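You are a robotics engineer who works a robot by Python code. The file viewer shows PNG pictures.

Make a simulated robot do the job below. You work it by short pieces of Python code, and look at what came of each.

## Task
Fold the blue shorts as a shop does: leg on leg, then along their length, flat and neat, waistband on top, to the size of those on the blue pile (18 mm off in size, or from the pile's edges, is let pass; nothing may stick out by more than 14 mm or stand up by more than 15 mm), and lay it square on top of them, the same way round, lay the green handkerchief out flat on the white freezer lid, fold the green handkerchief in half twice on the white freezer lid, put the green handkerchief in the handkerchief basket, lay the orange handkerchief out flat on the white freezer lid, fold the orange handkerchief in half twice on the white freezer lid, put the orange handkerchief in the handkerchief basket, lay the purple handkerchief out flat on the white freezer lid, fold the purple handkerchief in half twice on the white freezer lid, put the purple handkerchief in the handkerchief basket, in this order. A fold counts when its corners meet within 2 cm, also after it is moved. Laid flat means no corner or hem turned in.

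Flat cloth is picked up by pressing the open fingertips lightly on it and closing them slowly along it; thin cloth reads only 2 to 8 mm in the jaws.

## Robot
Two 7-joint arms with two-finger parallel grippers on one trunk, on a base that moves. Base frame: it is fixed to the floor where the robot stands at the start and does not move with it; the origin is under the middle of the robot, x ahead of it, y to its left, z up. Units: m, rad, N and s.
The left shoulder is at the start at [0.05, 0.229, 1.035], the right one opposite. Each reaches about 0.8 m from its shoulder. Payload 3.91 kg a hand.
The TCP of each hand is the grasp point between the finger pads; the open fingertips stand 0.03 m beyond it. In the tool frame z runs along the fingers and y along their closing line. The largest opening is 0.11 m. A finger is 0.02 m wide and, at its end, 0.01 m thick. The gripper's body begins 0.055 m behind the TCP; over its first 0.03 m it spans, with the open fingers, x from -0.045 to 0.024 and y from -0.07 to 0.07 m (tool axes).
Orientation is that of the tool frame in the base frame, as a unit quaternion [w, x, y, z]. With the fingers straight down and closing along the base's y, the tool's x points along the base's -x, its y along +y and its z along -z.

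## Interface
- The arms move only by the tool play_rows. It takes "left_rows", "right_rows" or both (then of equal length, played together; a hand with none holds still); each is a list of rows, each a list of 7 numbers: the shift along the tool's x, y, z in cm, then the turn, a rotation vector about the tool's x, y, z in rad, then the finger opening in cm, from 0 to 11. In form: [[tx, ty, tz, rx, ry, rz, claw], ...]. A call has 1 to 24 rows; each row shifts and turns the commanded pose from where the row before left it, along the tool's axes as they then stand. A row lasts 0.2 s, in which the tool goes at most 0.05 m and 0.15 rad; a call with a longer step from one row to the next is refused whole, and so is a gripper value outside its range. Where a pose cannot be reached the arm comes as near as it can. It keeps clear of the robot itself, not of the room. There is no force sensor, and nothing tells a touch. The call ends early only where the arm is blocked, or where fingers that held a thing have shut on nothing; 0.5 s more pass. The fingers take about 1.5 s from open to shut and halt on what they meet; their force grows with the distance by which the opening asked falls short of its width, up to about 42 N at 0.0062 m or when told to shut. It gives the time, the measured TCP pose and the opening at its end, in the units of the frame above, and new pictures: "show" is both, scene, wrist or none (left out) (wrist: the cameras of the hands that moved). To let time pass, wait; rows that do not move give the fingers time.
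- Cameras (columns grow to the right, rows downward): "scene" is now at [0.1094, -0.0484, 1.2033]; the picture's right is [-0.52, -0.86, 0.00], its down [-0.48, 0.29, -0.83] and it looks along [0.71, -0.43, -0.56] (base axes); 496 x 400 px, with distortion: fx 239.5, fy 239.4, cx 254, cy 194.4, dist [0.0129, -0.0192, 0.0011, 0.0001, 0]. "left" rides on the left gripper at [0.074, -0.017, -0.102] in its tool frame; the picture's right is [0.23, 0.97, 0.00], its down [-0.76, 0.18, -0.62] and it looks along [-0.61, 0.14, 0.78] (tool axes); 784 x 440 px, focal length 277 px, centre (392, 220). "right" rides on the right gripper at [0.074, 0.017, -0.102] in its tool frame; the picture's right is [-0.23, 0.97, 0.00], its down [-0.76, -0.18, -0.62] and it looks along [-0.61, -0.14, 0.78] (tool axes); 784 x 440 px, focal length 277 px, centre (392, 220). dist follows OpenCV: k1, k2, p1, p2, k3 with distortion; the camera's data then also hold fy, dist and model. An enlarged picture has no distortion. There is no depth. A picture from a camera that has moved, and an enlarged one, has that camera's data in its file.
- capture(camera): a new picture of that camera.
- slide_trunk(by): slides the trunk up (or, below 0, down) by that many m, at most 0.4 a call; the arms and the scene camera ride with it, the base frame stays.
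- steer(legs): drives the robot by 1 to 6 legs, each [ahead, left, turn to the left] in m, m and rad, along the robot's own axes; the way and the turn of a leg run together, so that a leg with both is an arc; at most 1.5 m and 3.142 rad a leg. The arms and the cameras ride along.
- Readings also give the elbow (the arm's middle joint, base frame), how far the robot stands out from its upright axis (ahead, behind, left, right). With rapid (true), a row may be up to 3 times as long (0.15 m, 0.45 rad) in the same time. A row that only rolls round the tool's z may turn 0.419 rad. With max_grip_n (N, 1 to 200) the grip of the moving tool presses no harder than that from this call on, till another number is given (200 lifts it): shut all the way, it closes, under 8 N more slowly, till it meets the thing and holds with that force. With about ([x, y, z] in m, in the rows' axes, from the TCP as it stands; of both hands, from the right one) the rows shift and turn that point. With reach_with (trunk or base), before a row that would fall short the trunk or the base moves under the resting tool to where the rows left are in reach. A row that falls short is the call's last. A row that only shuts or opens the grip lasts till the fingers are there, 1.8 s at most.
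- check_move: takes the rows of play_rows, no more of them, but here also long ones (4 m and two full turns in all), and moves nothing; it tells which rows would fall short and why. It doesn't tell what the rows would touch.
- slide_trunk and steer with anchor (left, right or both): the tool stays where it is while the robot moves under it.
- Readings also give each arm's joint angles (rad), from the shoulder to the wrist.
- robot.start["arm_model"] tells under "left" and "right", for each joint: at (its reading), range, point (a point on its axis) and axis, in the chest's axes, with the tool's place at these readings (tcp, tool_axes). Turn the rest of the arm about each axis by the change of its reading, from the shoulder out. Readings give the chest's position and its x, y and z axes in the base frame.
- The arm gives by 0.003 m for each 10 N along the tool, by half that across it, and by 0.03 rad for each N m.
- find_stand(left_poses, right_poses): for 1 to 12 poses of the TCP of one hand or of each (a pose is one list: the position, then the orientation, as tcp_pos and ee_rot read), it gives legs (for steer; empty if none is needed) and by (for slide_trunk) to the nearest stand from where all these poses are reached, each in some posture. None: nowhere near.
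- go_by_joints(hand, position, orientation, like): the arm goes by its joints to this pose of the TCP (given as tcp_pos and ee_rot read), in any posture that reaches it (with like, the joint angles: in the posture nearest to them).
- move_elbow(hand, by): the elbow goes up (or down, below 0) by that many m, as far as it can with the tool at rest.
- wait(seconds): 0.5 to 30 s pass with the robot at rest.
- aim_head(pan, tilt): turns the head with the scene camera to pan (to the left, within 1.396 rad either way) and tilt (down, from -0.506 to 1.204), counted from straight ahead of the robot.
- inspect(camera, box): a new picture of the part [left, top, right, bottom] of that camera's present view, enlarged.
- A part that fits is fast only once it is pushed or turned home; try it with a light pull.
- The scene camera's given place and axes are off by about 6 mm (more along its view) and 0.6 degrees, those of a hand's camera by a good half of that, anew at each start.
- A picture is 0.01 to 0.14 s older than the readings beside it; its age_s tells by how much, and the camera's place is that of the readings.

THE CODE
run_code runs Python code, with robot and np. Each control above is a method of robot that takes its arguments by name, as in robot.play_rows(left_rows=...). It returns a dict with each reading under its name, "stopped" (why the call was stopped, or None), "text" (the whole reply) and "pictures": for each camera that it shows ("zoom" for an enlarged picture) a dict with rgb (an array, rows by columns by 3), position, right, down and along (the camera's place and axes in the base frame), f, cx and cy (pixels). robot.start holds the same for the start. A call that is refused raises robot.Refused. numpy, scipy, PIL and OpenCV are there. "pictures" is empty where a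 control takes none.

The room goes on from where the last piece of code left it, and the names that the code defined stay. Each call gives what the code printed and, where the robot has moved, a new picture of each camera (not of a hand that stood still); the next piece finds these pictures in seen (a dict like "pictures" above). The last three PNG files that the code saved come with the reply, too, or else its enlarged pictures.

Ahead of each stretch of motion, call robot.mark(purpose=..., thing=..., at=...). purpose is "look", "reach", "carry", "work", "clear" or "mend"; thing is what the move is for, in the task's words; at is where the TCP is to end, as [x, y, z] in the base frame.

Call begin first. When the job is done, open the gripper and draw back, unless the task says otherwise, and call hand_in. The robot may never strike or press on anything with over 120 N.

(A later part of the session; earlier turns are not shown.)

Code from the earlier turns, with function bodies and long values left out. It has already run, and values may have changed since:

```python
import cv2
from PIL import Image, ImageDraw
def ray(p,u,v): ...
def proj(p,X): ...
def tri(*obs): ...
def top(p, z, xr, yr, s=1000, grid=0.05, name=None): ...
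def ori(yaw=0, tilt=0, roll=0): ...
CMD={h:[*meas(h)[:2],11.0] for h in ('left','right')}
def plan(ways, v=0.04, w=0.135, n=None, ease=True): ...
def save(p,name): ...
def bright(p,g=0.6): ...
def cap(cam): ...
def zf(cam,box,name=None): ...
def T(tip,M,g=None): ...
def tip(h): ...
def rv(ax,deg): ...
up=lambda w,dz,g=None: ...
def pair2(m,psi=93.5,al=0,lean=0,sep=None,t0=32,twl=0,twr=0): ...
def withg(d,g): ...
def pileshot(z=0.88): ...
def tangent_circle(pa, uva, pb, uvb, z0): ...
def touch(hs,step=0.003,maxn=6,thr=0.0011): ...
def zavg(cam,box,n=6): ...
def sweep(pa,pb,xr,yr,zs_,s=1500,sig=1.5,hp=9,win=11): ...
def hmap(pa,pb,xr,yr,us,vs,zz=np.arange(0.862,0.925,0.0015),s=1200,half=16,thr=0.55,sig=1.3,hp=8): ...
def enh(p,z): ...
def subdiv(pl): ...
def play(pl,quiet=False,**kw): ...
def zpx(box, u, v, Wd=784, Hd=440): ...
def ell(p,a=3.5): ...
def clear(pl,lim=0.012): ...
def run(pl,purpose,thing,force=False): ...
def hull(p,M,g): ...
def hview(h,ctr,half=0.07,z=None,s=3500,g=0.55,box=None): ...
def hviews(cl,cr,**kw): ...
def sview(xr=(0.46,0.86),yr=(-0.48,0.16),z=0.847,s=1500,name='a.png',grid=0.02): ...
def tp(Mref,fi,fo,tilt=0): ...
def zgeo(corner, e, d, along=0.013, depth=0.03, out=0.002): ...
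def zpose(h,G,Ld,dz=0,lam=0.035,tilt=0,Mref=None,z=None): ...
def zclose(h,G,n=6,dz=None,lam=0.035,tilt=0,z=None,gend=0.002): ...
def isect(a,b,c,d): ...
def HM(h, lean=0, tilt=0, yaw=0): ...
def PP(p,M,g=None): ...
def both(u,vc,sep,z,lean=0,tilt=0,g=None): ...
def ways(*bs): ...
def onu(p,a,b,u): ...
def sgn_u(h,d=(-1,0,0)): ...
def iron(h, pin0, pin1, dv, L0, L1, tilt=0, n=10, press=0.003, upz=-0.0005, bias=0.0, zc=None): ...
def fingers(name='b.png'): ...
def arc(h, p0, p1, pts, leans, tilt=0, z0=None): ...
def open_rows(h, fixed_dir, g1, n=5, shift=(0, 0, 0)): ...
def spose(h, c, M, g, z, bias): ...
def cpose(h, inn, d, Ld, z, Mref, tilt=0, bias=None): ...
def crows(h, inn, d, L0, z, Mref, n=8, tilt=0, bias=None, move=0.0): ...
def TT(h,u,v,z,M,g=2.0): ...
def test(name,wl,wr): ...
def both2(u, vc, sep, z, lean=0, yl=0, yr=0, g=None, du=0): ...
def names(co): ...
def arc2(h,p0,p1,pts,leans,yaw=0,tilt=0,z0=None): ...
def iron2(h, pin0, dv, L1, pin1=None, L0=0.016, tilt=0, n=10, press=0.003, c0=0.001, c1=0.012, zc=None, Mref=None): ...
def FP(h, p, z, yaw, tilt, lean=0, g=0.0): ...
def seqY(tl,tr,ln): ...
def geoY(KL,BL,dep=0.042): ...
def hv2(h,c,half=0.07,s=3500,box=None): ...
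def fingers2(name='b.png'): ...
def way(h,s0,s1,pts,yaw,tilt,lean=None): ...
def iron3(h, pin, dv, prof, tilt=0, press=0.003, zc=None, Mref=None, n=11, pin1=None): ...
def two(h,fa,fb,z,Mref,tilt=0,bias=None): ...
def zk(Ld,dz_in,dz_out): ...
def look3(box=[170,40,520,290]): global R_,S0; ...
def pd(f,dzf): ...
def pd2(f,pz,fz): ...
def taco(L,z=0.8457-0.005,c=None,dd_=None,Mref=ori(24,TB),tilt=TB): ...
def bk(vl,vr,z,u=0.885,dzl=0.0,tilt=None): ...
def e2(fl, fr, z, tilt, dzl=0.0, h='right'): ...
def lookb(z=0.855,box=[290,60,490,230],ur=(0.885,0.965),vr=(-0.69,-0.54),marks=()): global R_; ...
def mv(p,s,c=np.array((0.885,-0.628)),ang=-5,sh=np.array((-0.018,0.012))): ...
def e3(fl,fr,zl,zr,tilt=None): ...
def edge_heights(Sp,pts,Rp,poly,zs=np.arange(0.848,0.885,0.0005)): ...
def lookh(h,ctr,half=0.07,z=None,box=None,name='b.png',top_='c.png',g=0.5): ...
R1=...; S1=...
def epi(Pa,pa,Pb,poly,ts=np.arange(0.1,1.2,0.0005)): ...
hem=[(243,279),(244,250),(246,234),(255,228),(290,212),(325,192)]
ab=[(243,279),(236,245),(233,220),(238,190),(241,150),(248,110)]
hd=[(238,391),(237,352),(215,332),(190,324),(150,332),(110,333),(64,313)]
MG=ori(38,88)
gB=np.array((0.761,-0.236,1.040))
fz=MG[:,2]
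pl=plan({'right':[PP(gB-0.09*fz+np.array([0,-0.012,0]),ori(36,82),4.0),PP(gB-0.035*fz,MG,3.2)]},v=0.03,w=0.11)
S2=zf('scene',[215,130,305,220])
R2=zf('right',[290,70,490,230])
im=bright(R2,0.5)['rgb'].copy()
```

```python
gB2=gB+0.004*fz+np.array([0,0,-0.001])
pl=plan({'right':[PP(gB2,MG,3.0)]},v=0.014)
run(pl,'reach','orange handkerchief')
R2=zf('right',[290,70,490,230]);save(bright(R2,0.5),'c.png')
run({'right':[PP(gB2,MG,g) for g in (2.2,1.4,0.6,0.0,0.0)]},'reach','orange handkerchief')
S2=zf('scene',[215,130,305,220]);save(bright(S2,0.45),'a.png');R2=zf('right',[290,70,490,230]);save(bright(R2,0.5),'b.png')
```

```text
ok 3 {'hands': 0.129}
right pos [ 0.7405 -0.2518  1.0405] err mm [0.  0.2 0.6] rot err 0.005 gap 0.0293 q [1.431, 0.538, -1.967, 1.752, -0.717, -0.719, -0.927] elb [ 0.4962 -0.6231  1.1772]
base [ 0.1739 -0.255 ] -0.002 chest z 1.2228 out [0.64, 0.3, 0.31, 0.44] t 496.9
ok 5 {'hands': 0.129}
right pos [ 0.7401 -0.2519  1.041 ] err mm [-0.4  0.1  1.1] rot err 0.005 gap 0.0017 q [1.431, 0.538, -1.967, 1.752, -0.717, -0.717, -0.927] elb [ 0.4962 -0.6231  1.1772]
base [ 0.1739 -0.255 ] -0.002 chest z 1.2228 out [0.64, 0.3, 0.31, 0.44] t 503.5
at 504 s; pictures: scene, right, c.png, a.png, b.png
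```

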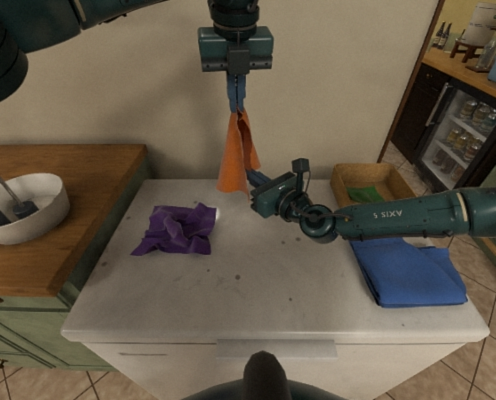

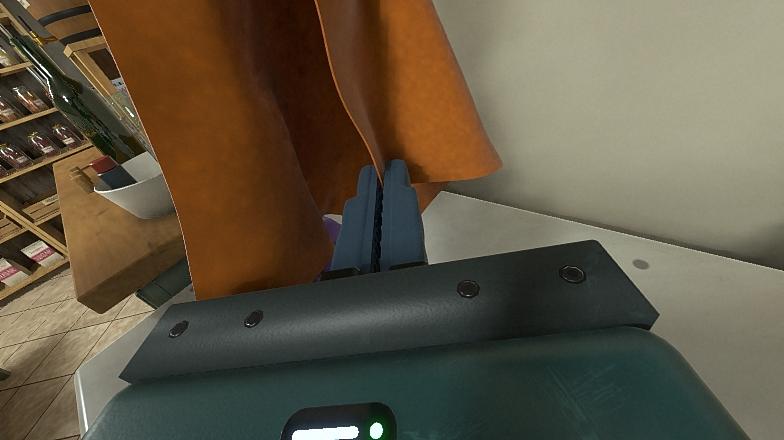

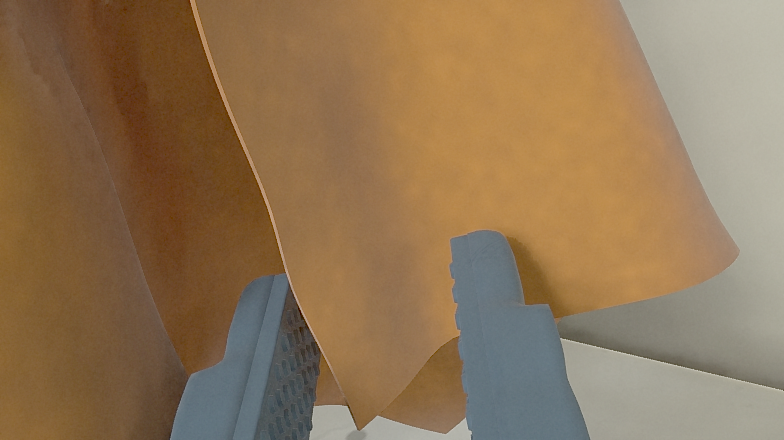

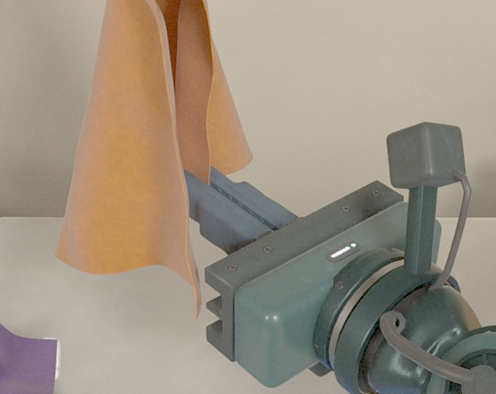

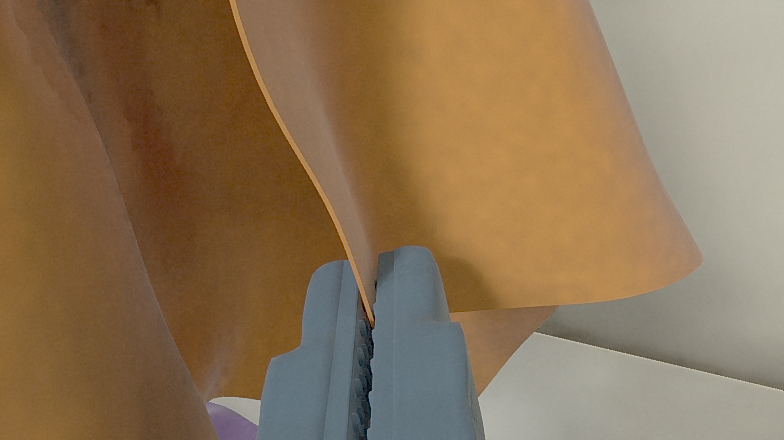

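```python
VC=-0.285
b=both(0.785,VC,0.178,1.13,lean=28,tilt=10,g=0.0)
wl=[T((0.765,-0.205,1.178),rv([0,1,0],-12)@ori(-40,10),0.0),b['left']]
wr=[PP((0.772,-0.315,1.075),rv([0,1,0],-8)@ori(65,55),0.0),b['right']]
pl=plan({'left':wl,'right':wr},v=0.025,w=0.11)
dist=[np.linalg.norm((a[0]+0.025*a[1][:,2])-(c[0]+0.025*c[1][:,2])) for a,c in zip(pl['left'],pl['right'])];print(np.round(dist,3))
ok=run(pl,'carry','orange handkerchief')
S1=zf('scene',[170,70,370,250]);save(bright(S1,0.5),'a.png');fingers2()
```

```text
[0.166 0.163 0.161 0.159 0.157 0.155 0.154 0.153 0.154 0.155 0.157 0.16  0.164 0.168 0.172 0.176 0.18 ]
ok 17 {'hands': 0.035}
left pos [ 0.7704 -0.1906  1.1632] err mm [-0.7  0.2  0.6] rot err 0.004 gap 0.002 q [1.883, 0.414, -1.7, 1.422, -1.607, 1.204, -0.565] elb [0.5044 0.0841 1.3111]
right pos [ 0.771  -0.3788  1.1582] err mm [-0.1  0.4  2.1] rot err 0.002 gap 0.0017 q [2.187, 0.476, -2.183, 1.499, -1.264, 0.892, -0.71] elb [ 0.4615 -0.6089  1.377 ]
base [ 0.1739 -0.255 ] -0.002 chest z 1.2235 out [0.62, 0.3, 0.4, 0.43] t 507.6
at 508 s; pictures: scene, right, left, a.png, b.png
```

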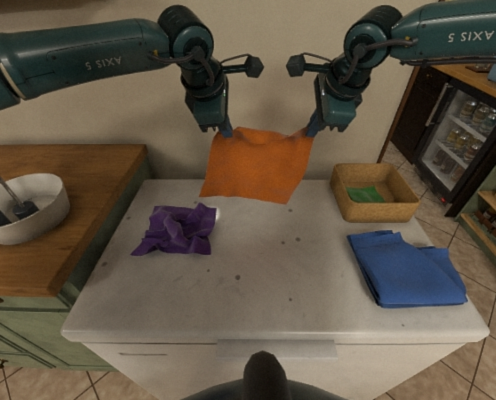

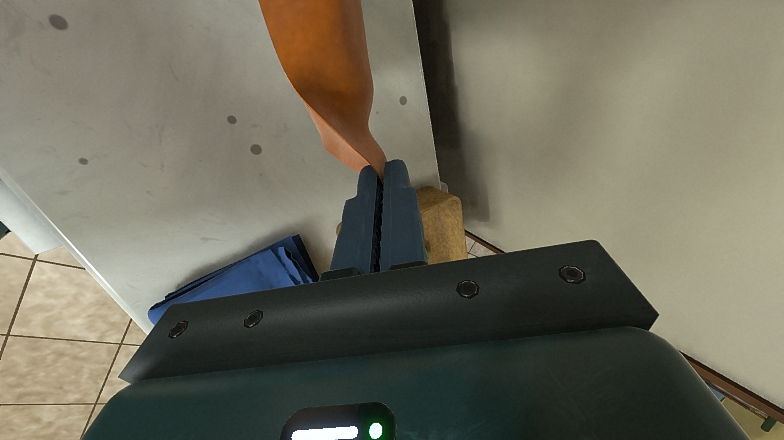

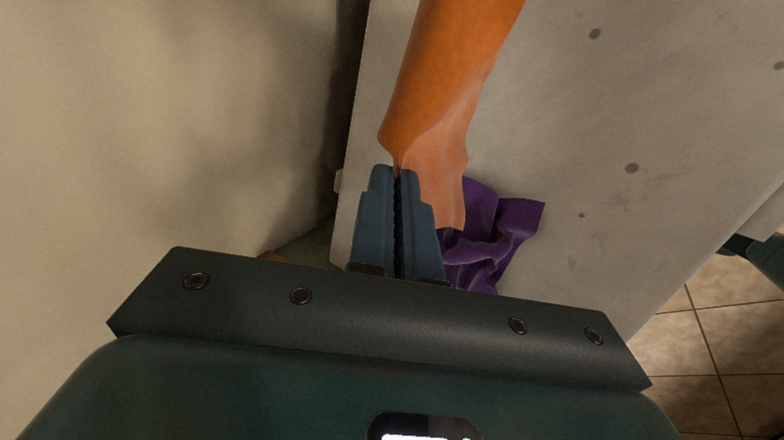

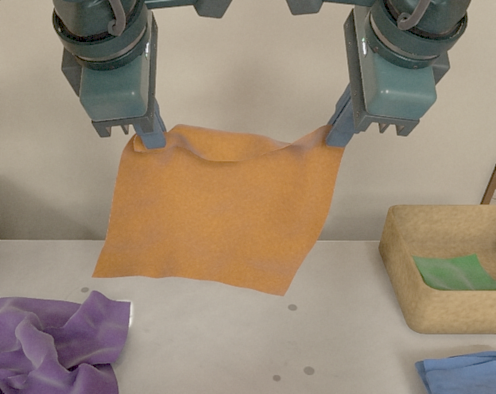

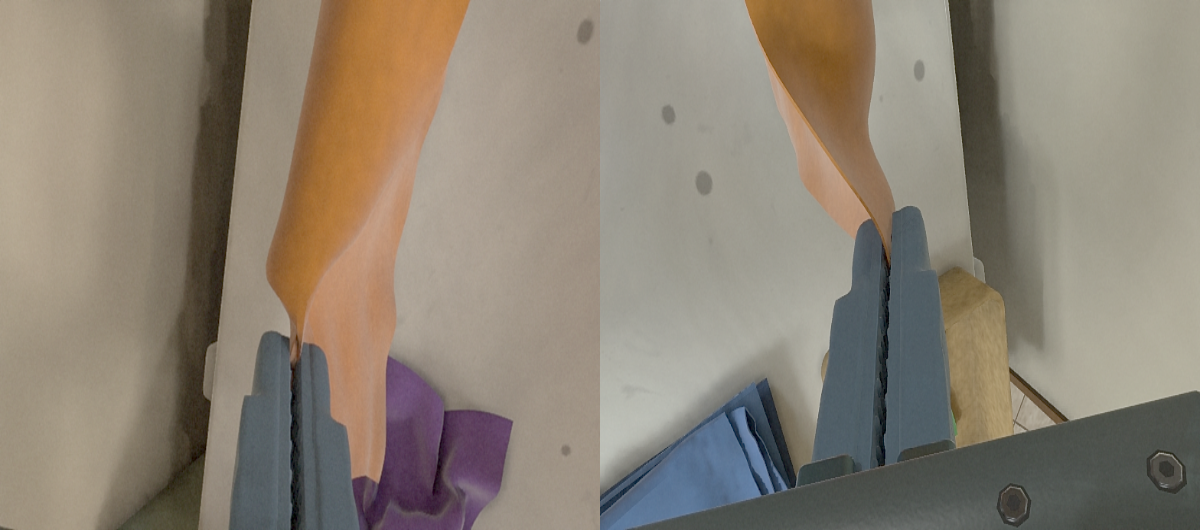

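```python
S1=zf('scene',[190,115,330,220]);save(bright(S1,0.5),'a.png');L1=zf('left',[350,60,550,260]);R1=zf('right',[240,40,440,240])
Image.fromarray(np.hstack([bright(L1,0.6)['rgb'],bright(R1,0.55)['rgb']])).save('b.png');print(tip('left'),tip('right'))
```

```text
[ 0.7851 -0.187   1.1357] [ 0.7856 -0.3824  1.1307]
at 509 s; pictures: a.png, b.png
```

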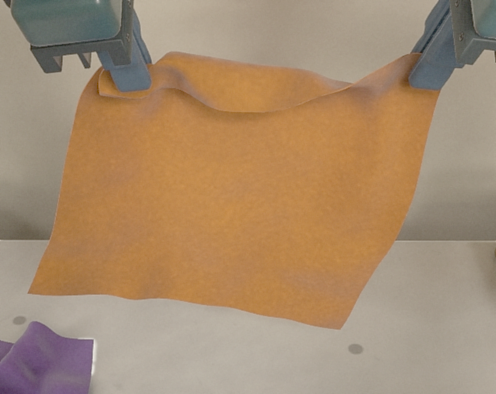

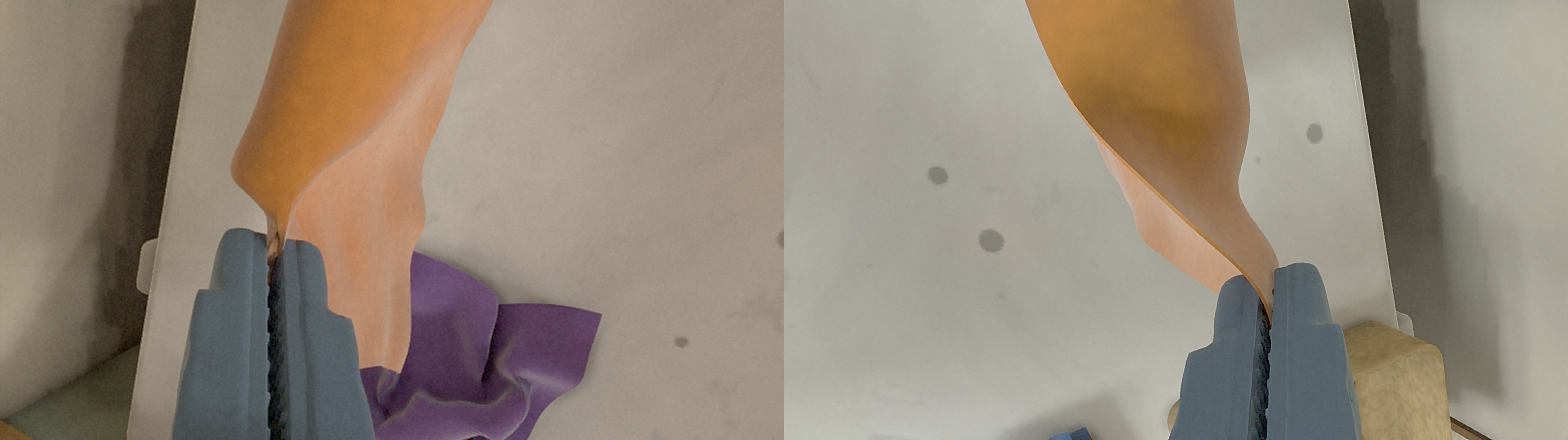

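```python
a=tri((S1,28,293),(L1,400,372));b_=tri((S1,341,329),(R1,1140-784,238));print(a,b_,np.linalg.norm(a[0]-b_[0]))
```

```text
(array([ 0.7577, -0.1077,  0.9743]), [0.0013, 0.0013]) (array([ 0.7964, -0.3674,  0.9025]), [0.0207, 0.0207]) 0.272161462232432
at 509 s; pictures: none, as the robot has not moved
```

```python
def bo(u,z,lean,sep,du=0.0,dz=0.0,tilt=8,g=0.0,vc=None):
    vc=VC if vc is None else vc
    return {'left':PP((u+du,vc+sep/2,z+0.0065+dz),HM('left',lean,tilt),g),'right':PP((u,vc-sep/2,z),HM('right',lean,tilt),g)}
VC=-0.295
pl=plan(ways(bo(0.80,1.105,28,0.196,0,-0.028),bo(0.785,1.072,27,0.2,0,-0.03),bo(0.715,0.998,22,0.2,0.008,-0.027)),v=0.022,w=0.1)
ok=run(pl,'work','orange handkerchief')
S1=zf('scene',[180,120,350,280]);save(bright(S1,0.5),'a.png');fingers2()
```

```text
ok 9 {'hands': 0.039}
left pos [ 0.71   -0.192   1.0051] err mm [-1.9 -1.2  0.1] rot err 0.004 gap 0.002 q [1.693, 0.459, -1.868, 1.669, -1.822, 1.056, -0.288] elb [0.5116 0.0972 1.2519]
right pos [ 0.7036 -0.3987  1.0268] err mm [-0.3  0.5  1.3] rot err 0.009 gap 0.0017 q [1.97, 0.632, -2.173, 1.792, -1.635, 0.857, -0.424] elb [ 0.4677 -0.65    1.3139]
base [ 0.1739 -0.255 ] -0.002 chest z 1.2233 out [0.57, 0.3, 0.42, 0.47] t 510.9
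at 511 s; pictures: scene, right, left, a.png, b.png
```

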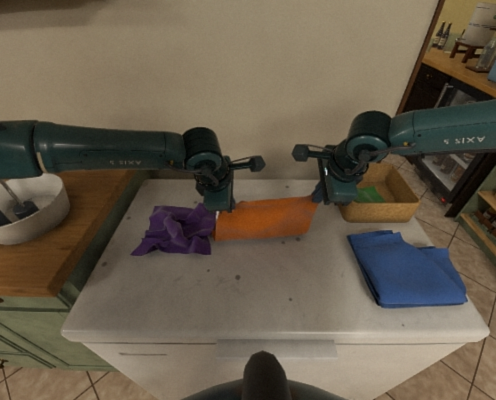

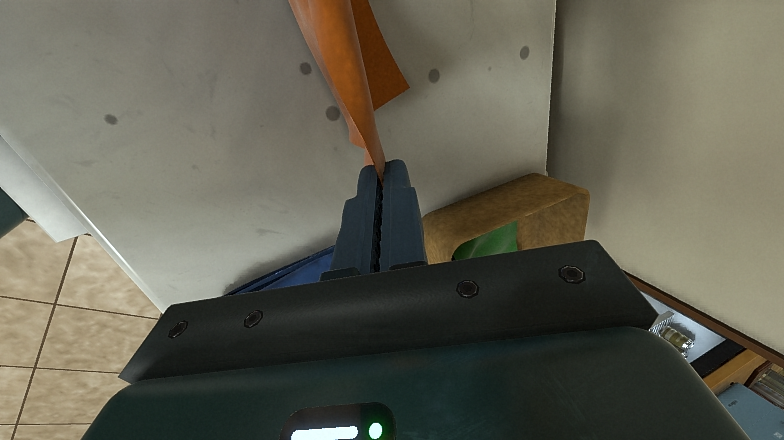

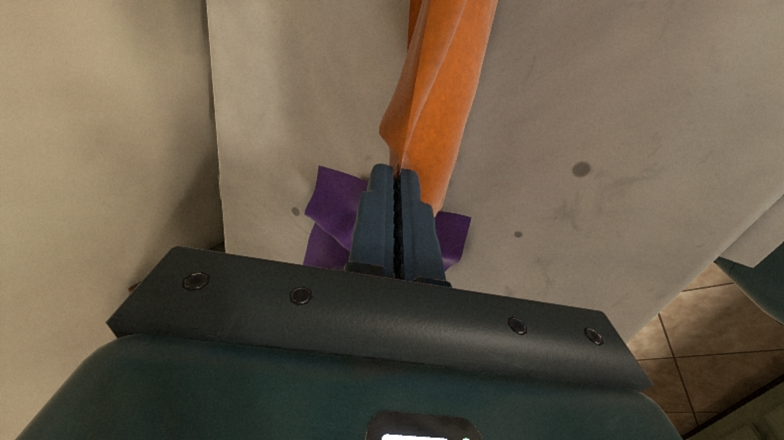

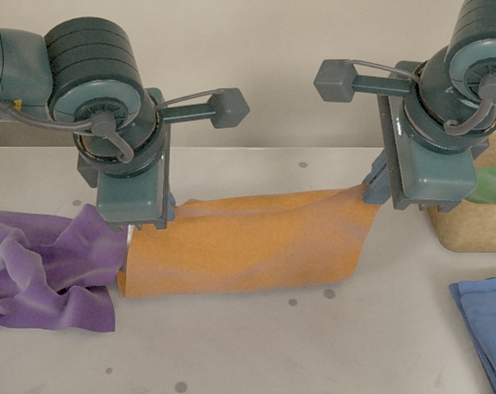

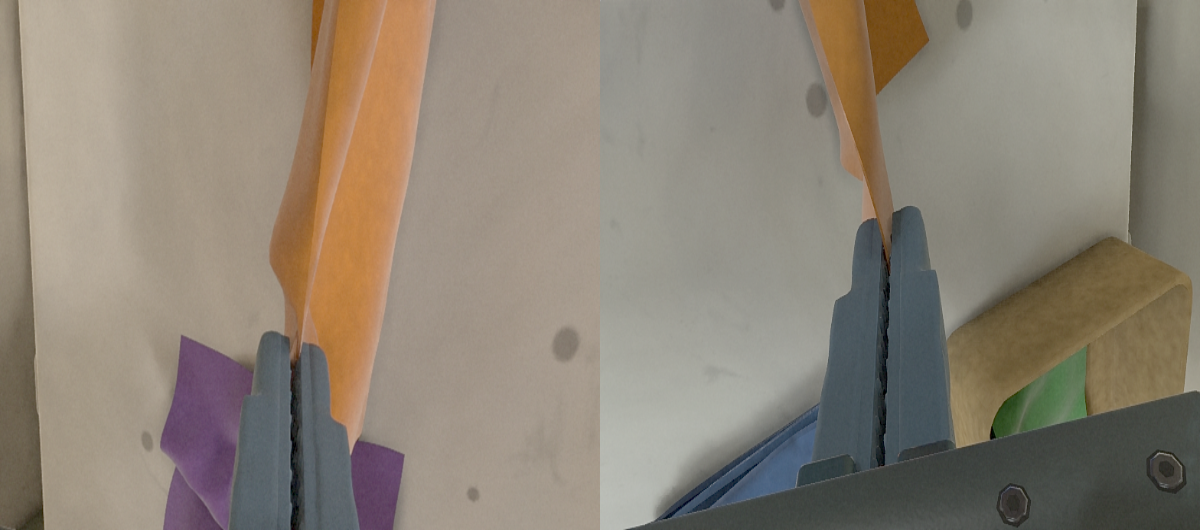

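```python
pl=plan(ways(bo(0.618,0.928,16,0.199,0.019,-0.016,vc=-0.305),bo(0.548,0.888,14,0.198,0.028,-0.006,vc=-0.31)),v=0.022,w=0.1)
VC=-0.31
ok=run(pl,'work','orange handkerchief')
S1=zf('scene',[180,180,360,330]);save(bright(S1,0.5),'a.png')
Image.fromarray(np.hstack([bright(cap('left'),0.6)['rgb'][:300,150:650],bright(cap('right'),0.55)['rgb'][:300,150:650]])).save('b.png')
```

```text
ok 9 {'hands': 0.045}
left pos [ 0.5671 -0.2071  0.9178] err mm [-1.7 -0.3  0.5] rot err 0.006 gap 0.002 q [1.55, 0.461, -1.974, 2.023, -2.054, 1.098, 0.127] elb [0.5121 0.0984 1.21  ]
right pos [ 0.5406 -0.4132  0.9178] err mm [-0.3 -0.   1. ] rot err 0.007 gap 0.0017 q [1.684, 0.846, -2.185, 2.253, -2.143, 0.963, 0.002] elb [ 0.4411 -0.7018  1.2369]
base [ 0.1739 -0.255 ] -0.002 chest z 1.2234 out [0.43, 0.3, 0.42, 0.52] t 513.2
at 513 s; pictures: scene, right, left, a.png, b.png
```

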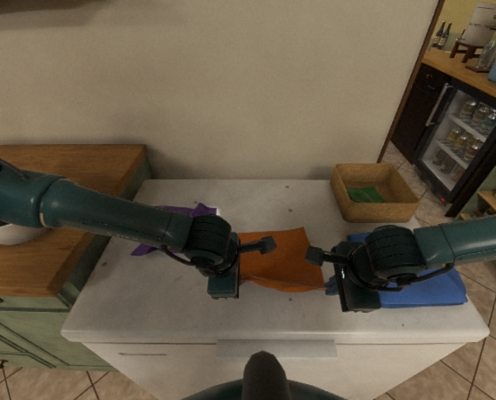

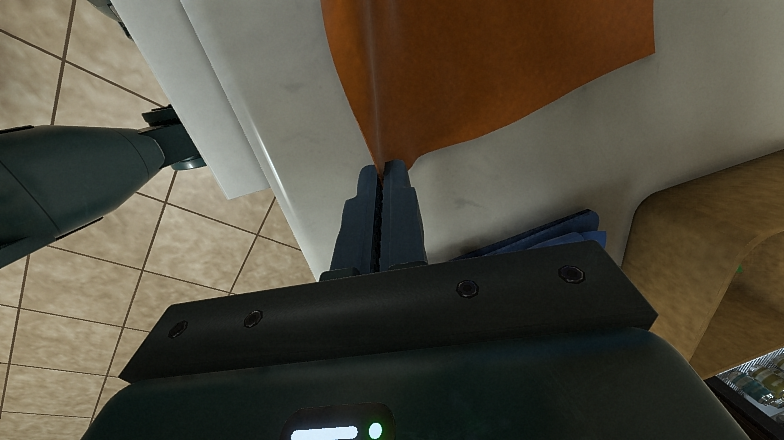

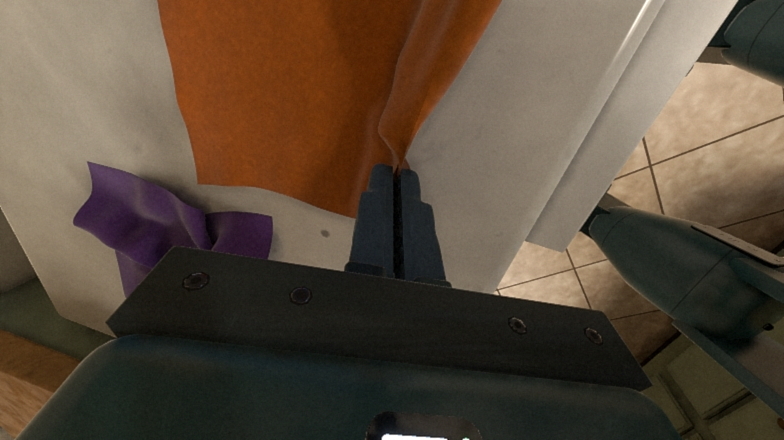

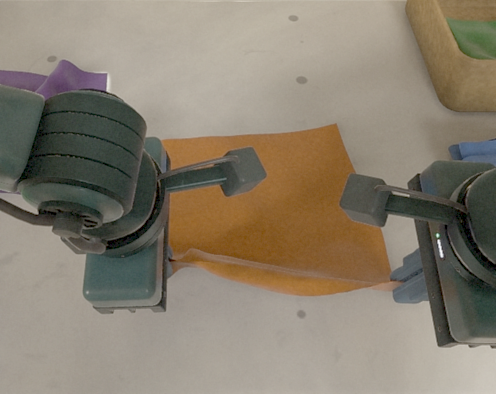

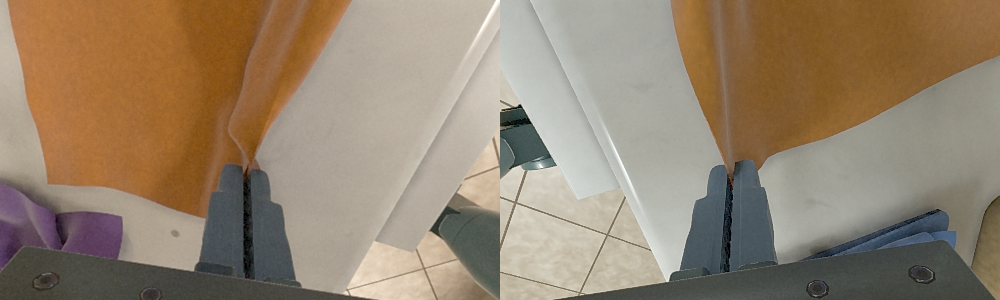

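```python
def fin(zl,zr,ul,ur,ll,lr,sep=0.197,tl=6):
    return {'left':PP((ul,VC+sep/2,zl),HM('left',ll,tl),0.0),'right':PP((ur,VC-sep/2,zr),HM('right',lr,tl),0.0)}
pl=plan(ways(fin(0.878,0.872,0.560,0.534,7,22),fin(0.8555,0.8545,0.559,0.531,0,30)),v=0.012,w=0.1)
ok=run(pl,'work','orange handkerchief');print(tip('left'),tip('right'))
S1=zf('scene',[180,180,360,330]);save(bright(S1,0.5),'a.png');fingers2()
```

```text
ok 4 {'hands': 0.035}
left pos [ 0.5582 -0.2084  0.8879] err mm [-0.8 -0.   2.6] rot err 0.006 gap 0.0023 q [1.484, 0.419, -1.951, 1.847, -1.759, 1.093, -0.096] elb [0.5151 0.0868 1.1901]
right pos [ 0.516  -0.412   0.8818] err mm [-0.1 -0.4  1.5] rot err 0.003 gap 0.0017 q [1.403, 0.85, -2.192, 2.36, -2.806, 1.173, 0.316] elb [ 0.436  -0.7024  1.1751]
base [ 0.1739 -0.255 ] -0.002 chest z 1.223 out [0.44, 0.3, 0.4, 0.52] t 514.4
[ 0.5582 -0.2026  0.8571] [ 0.5314 -0.417   0.8552]
at 514 s; pictures: scene, right, left, a.png, b.png
```

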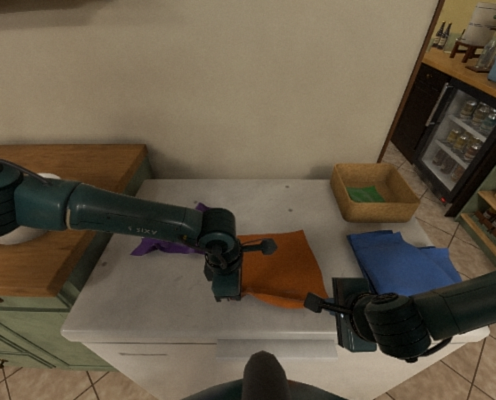

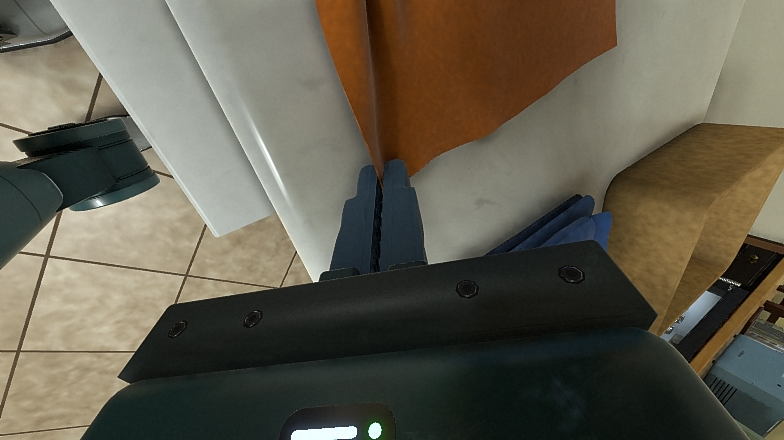

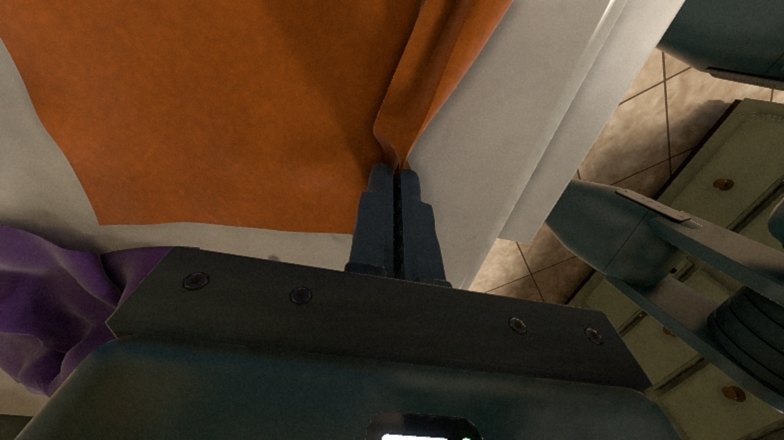

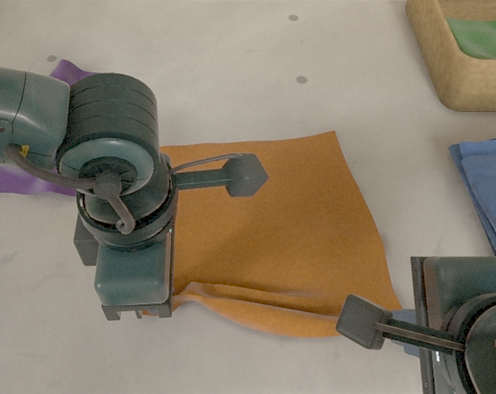

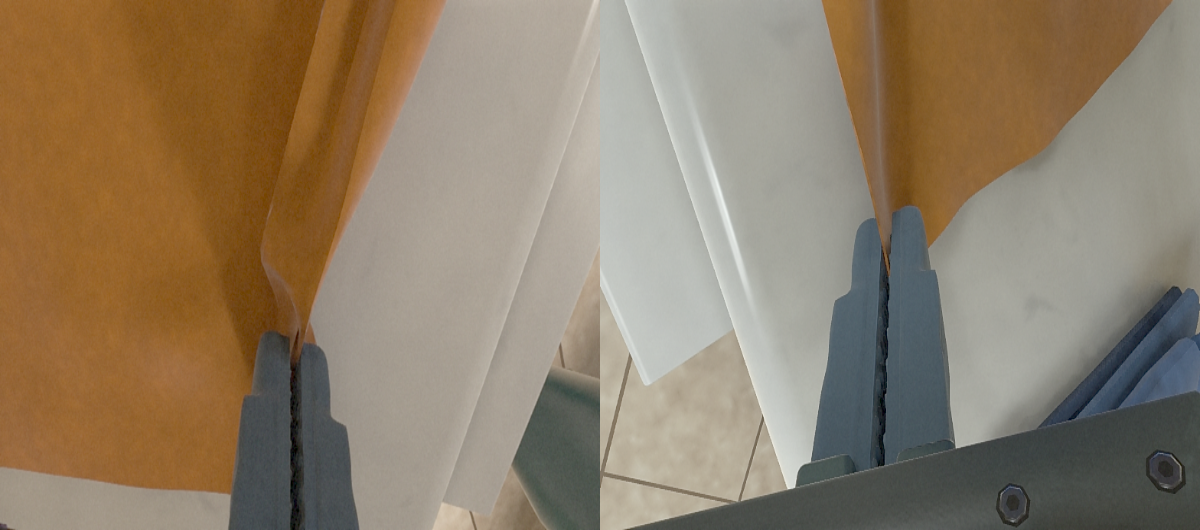

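```python
Ml=HM('left',0,6);vl=VC+0.197/2
lrows=[two('left',(0.565,vl),(0.565-L,vl),0.8497,Ml,6) for L in (0.0125,0.016,0.024,0.032,0.040,0.048,0.056,0.062,0.062)]
lrows[0]=(lrows[0][0],lrows[0][1],0.0)
p0,M0,_=CMD['right']
rrows=[(p0,M0,0.0)]+open_rows('right',(-1,0,0),1.8,n=3)
pe=rrows[-1][0];rrows+=[(pe-M0[:,2]*d+np.array([0,0,0.0]),M0,1.8+d*30) for d in (0.006,0.014,0.024,0.036,0.046)]
pl={'left':lrows,'right':rrows};ok=run(pl,'work','orange handkerchief')
S1=zf('scene',[180,180,360,330]);save(bright(S1,0.5),'a.png');fingers2()
```

```text
ok 9 {'hands': 0.036}
left pos [ 0.5342 -0.2075  0.8847] err mm [0.2 0.9 4.2] rot err 0.008 gap 0.0522 q [1.485, 0.421, -1.981, 1.925, -1.81, 1.087, -0.003] elb [0.515  0.0877 1.191 ]
right pos [ 0.5007 -0.4178  0.9258] err mm [-0.3 -1.3  1.3] rot err 0.005 gap 0.0319 q [1.489, 0.929, -2.159, 2.503, -2.716, 1.241, 0.272] elb [ 0.4214 -0.7182  1.196 ]
base [ 0.1739 -0.255 ] -0.002 chest z 1.2235 out [0.42, 0.3, 0.4, 0.54] t 516.6
at 517 s; pictures: scene, right, left, a.png, b.png
```

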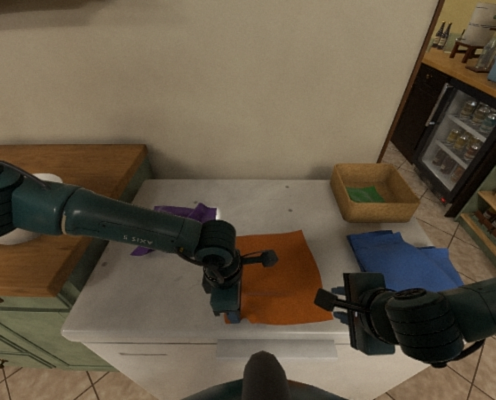

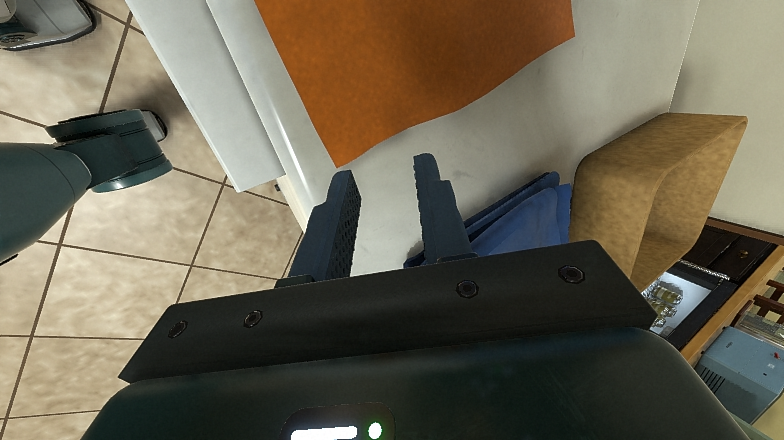

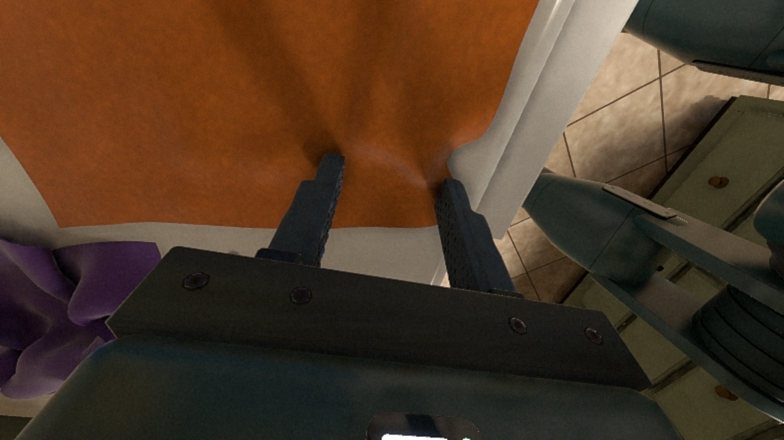

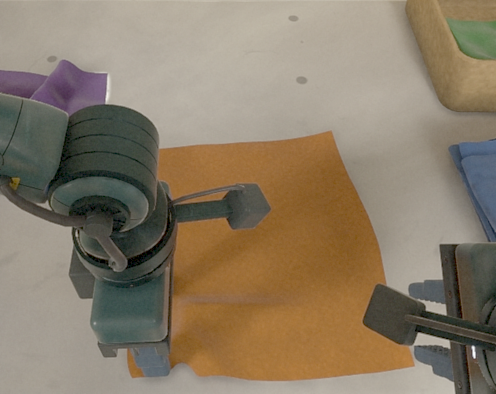

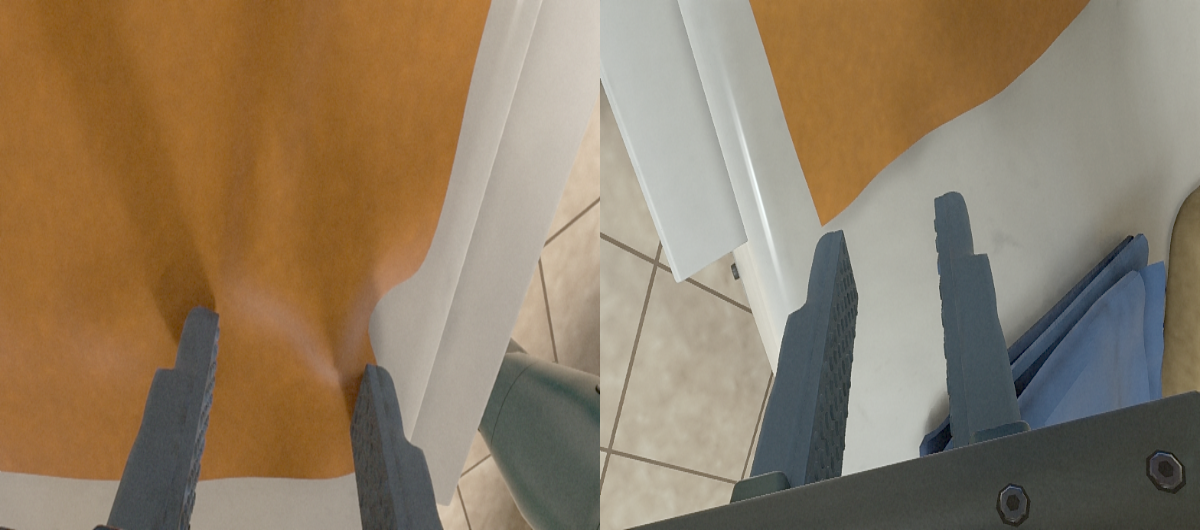

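```python
wl=[up(CMD['left'],0.025),PP((0.61,-0.165,0.965),HM('left',0,22),4.5)]
wr=[PP((0.55,-0.43,0.93),HM('right',18,10),4.0),PP((0.61,-0.445,0.96),HM('right',0,22),4.5)]
pl=plan({'left':wl,'right':wr},v=0.03,w=0.12);ok=run(pl,'clear','orange handkerchief')
So=sview(xr=(0.46,0.80),yr=(-0.47,-0.13),s=2600,name='a.png');save(bright(So,0.5),'c.png')
Lo=cap('left');Ro=cap('right')
Image.fromarray(np.hstack([top(bright(Lo,0.6),0.8545,(0.46,0.80),(-0.32,-0.13),s=2600,grid=0.02),top(bright(Ro,0.55),0.8465,(0.46,0.80),(-0.47,-0.28),s=2600,grid=0.02)])).save('b.png')
```

```text
ok 7 {'hands': 0.057}
left pos [ 0.6098 -0.1523  0.9941] err mm [-0.2  1.5  1.3] rot err 0.003 gap 0.0464 q [1.585, 0.759, -1.759, 1.88, -1.428, 1.056, -0.513] elb [0.465 0.176 1.223]
right pos [ 0.6097 -0.4563  0.9887] err mm [-0.3 -0.   0.9] rot err 0.007 gap 0.0449 q [1.754, 1.002, -1.993, 1.883, -1.269, 1.007, -0.841] elb [ 0.4046 -0.7314  1.249 ]
base [ 0.1739 -0.255 ] -0.002 chest z 1.224 out [0.49, 0.3, 0.49, 0.55] t 518.8
at 519 s; pictures: scene, right, left, a.png, c.png, b.png
```

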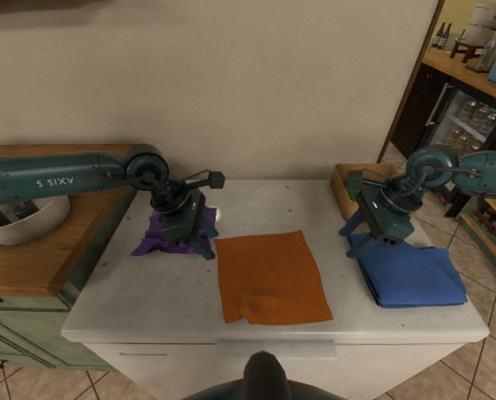

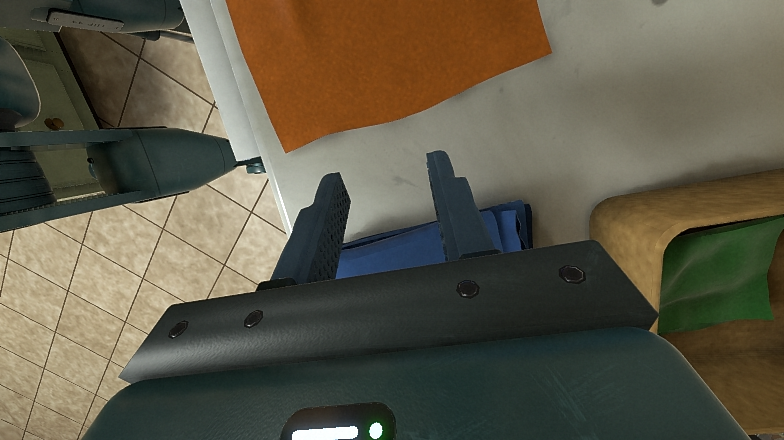

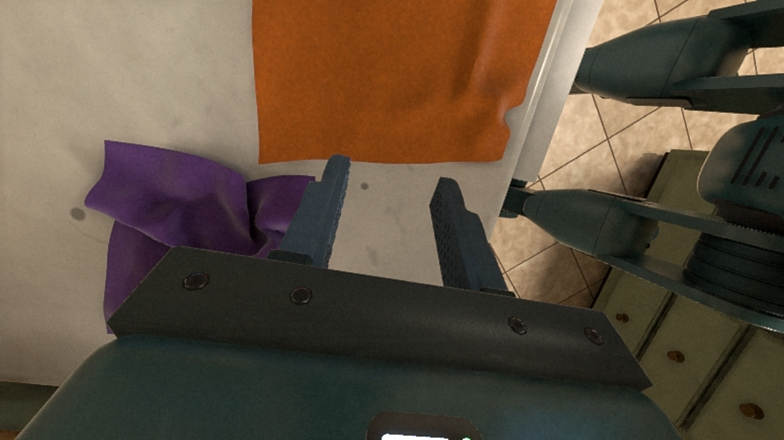

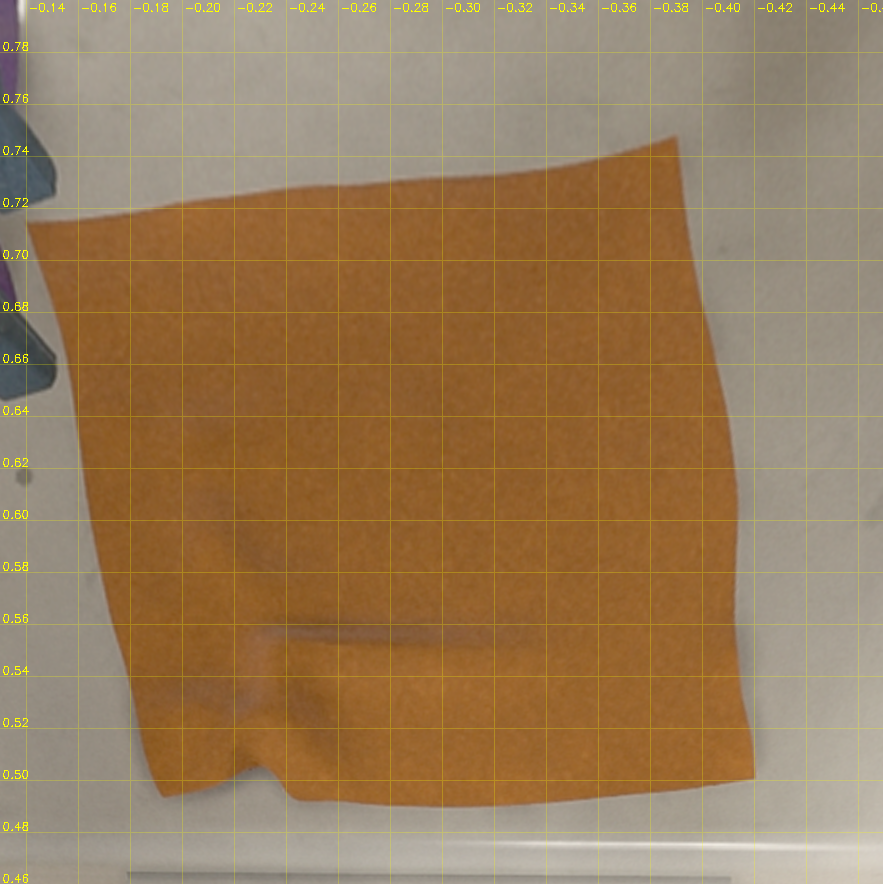

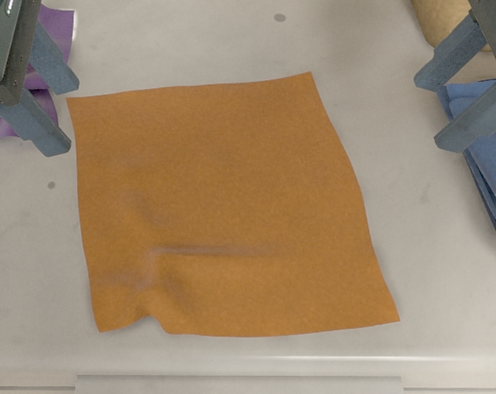

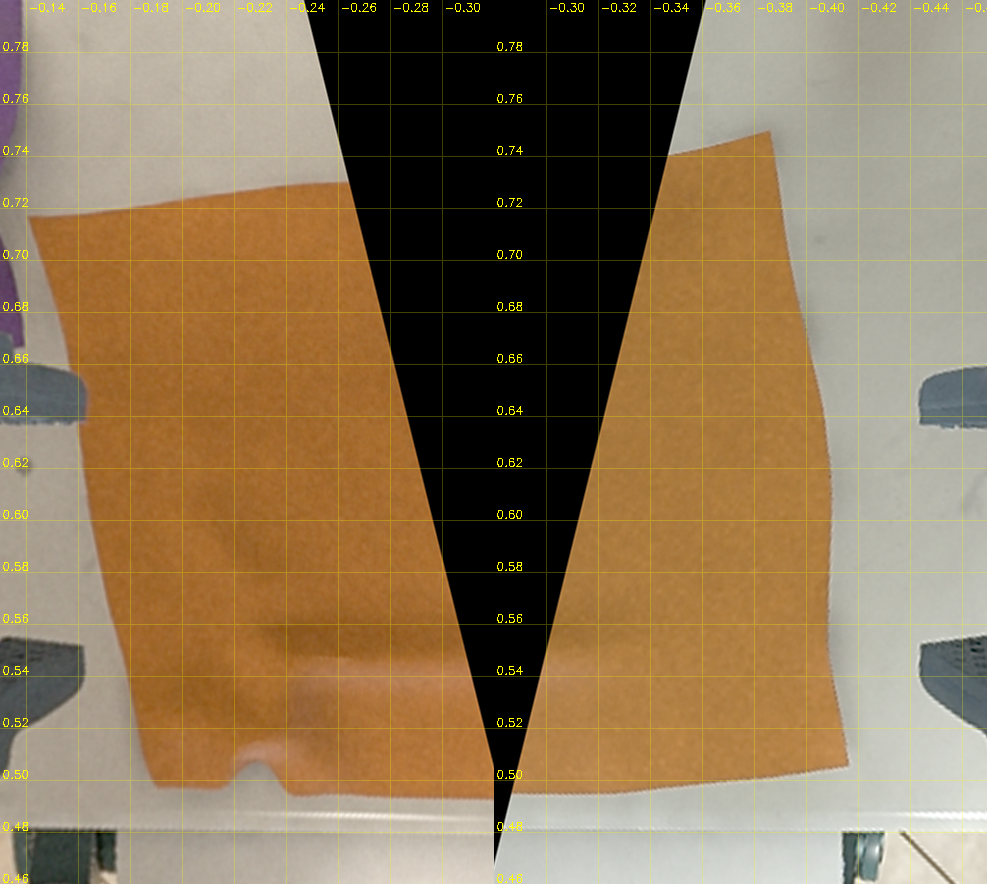

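```python
S1=zf('scene',[215,292,265,332]);save(bright(S1,0.5),'a.png');L1=zf('left',[440,80,560,180]);save(bright(L1,0.6),'b.png')
```

```text
at 519 s; pictures: a.png, b.png
```

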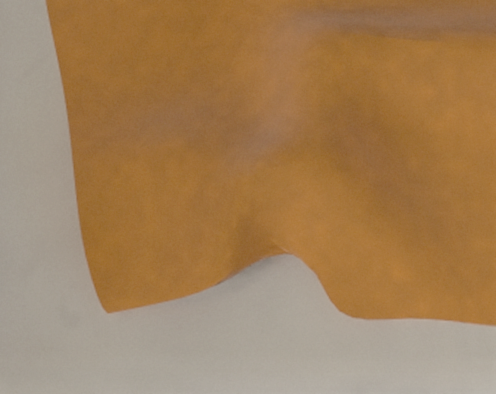

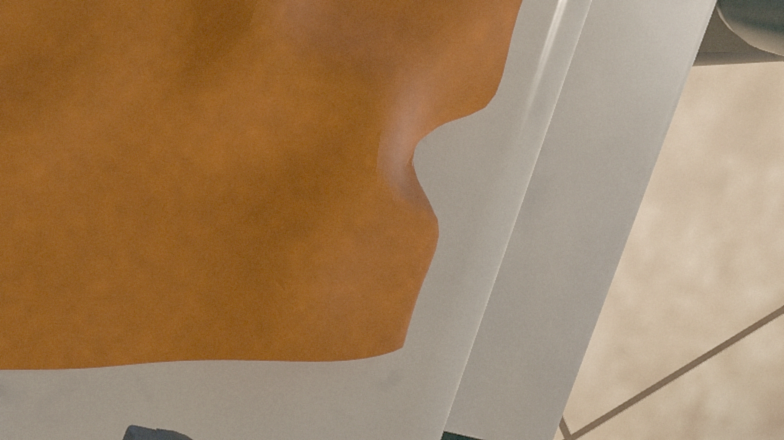

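```python
def enh(p,ch=0,lo=2,hi=98,mask=None):
    g=cv2.GaussianBlur(p['rgb'][...,ch].astype(np.float32),(0,0),1.6);a=p['rgb'].astype(int);m=(a[...,0]-a[...,2]>35) if mask is None else mask(a)
    l,h=np.percentile(g[m],[lo,hi]);o=np.clip((g-l)/(h-l),0,1)*255
    l2,h2=np.percentile(g[~m],[lo,hi]);o2=np.clip((g-l2)/(h2-l2),0,1)*255
    return np.where(m[...,None],np.stack([o,o*0.75,o*0.5],-1),np.stack([o2*0.8,o2*0.9,o2],-1)).astype(np.uint8)
S1=zf('scene',[208,270,290,335]);L1=zf('left',[380,20,560,180]);L2=zf('left',[480,95,540,170])
Image.fromarray(enh(S1,1)).resize((992,788)).save('a.png');Image.fromarray(enh(L1,0)).save('b.png');Image.fromarray(enh(L2,0)).save('c.png')
```

```text
at 519 s; pictures: a.png, b.png, c.png
```

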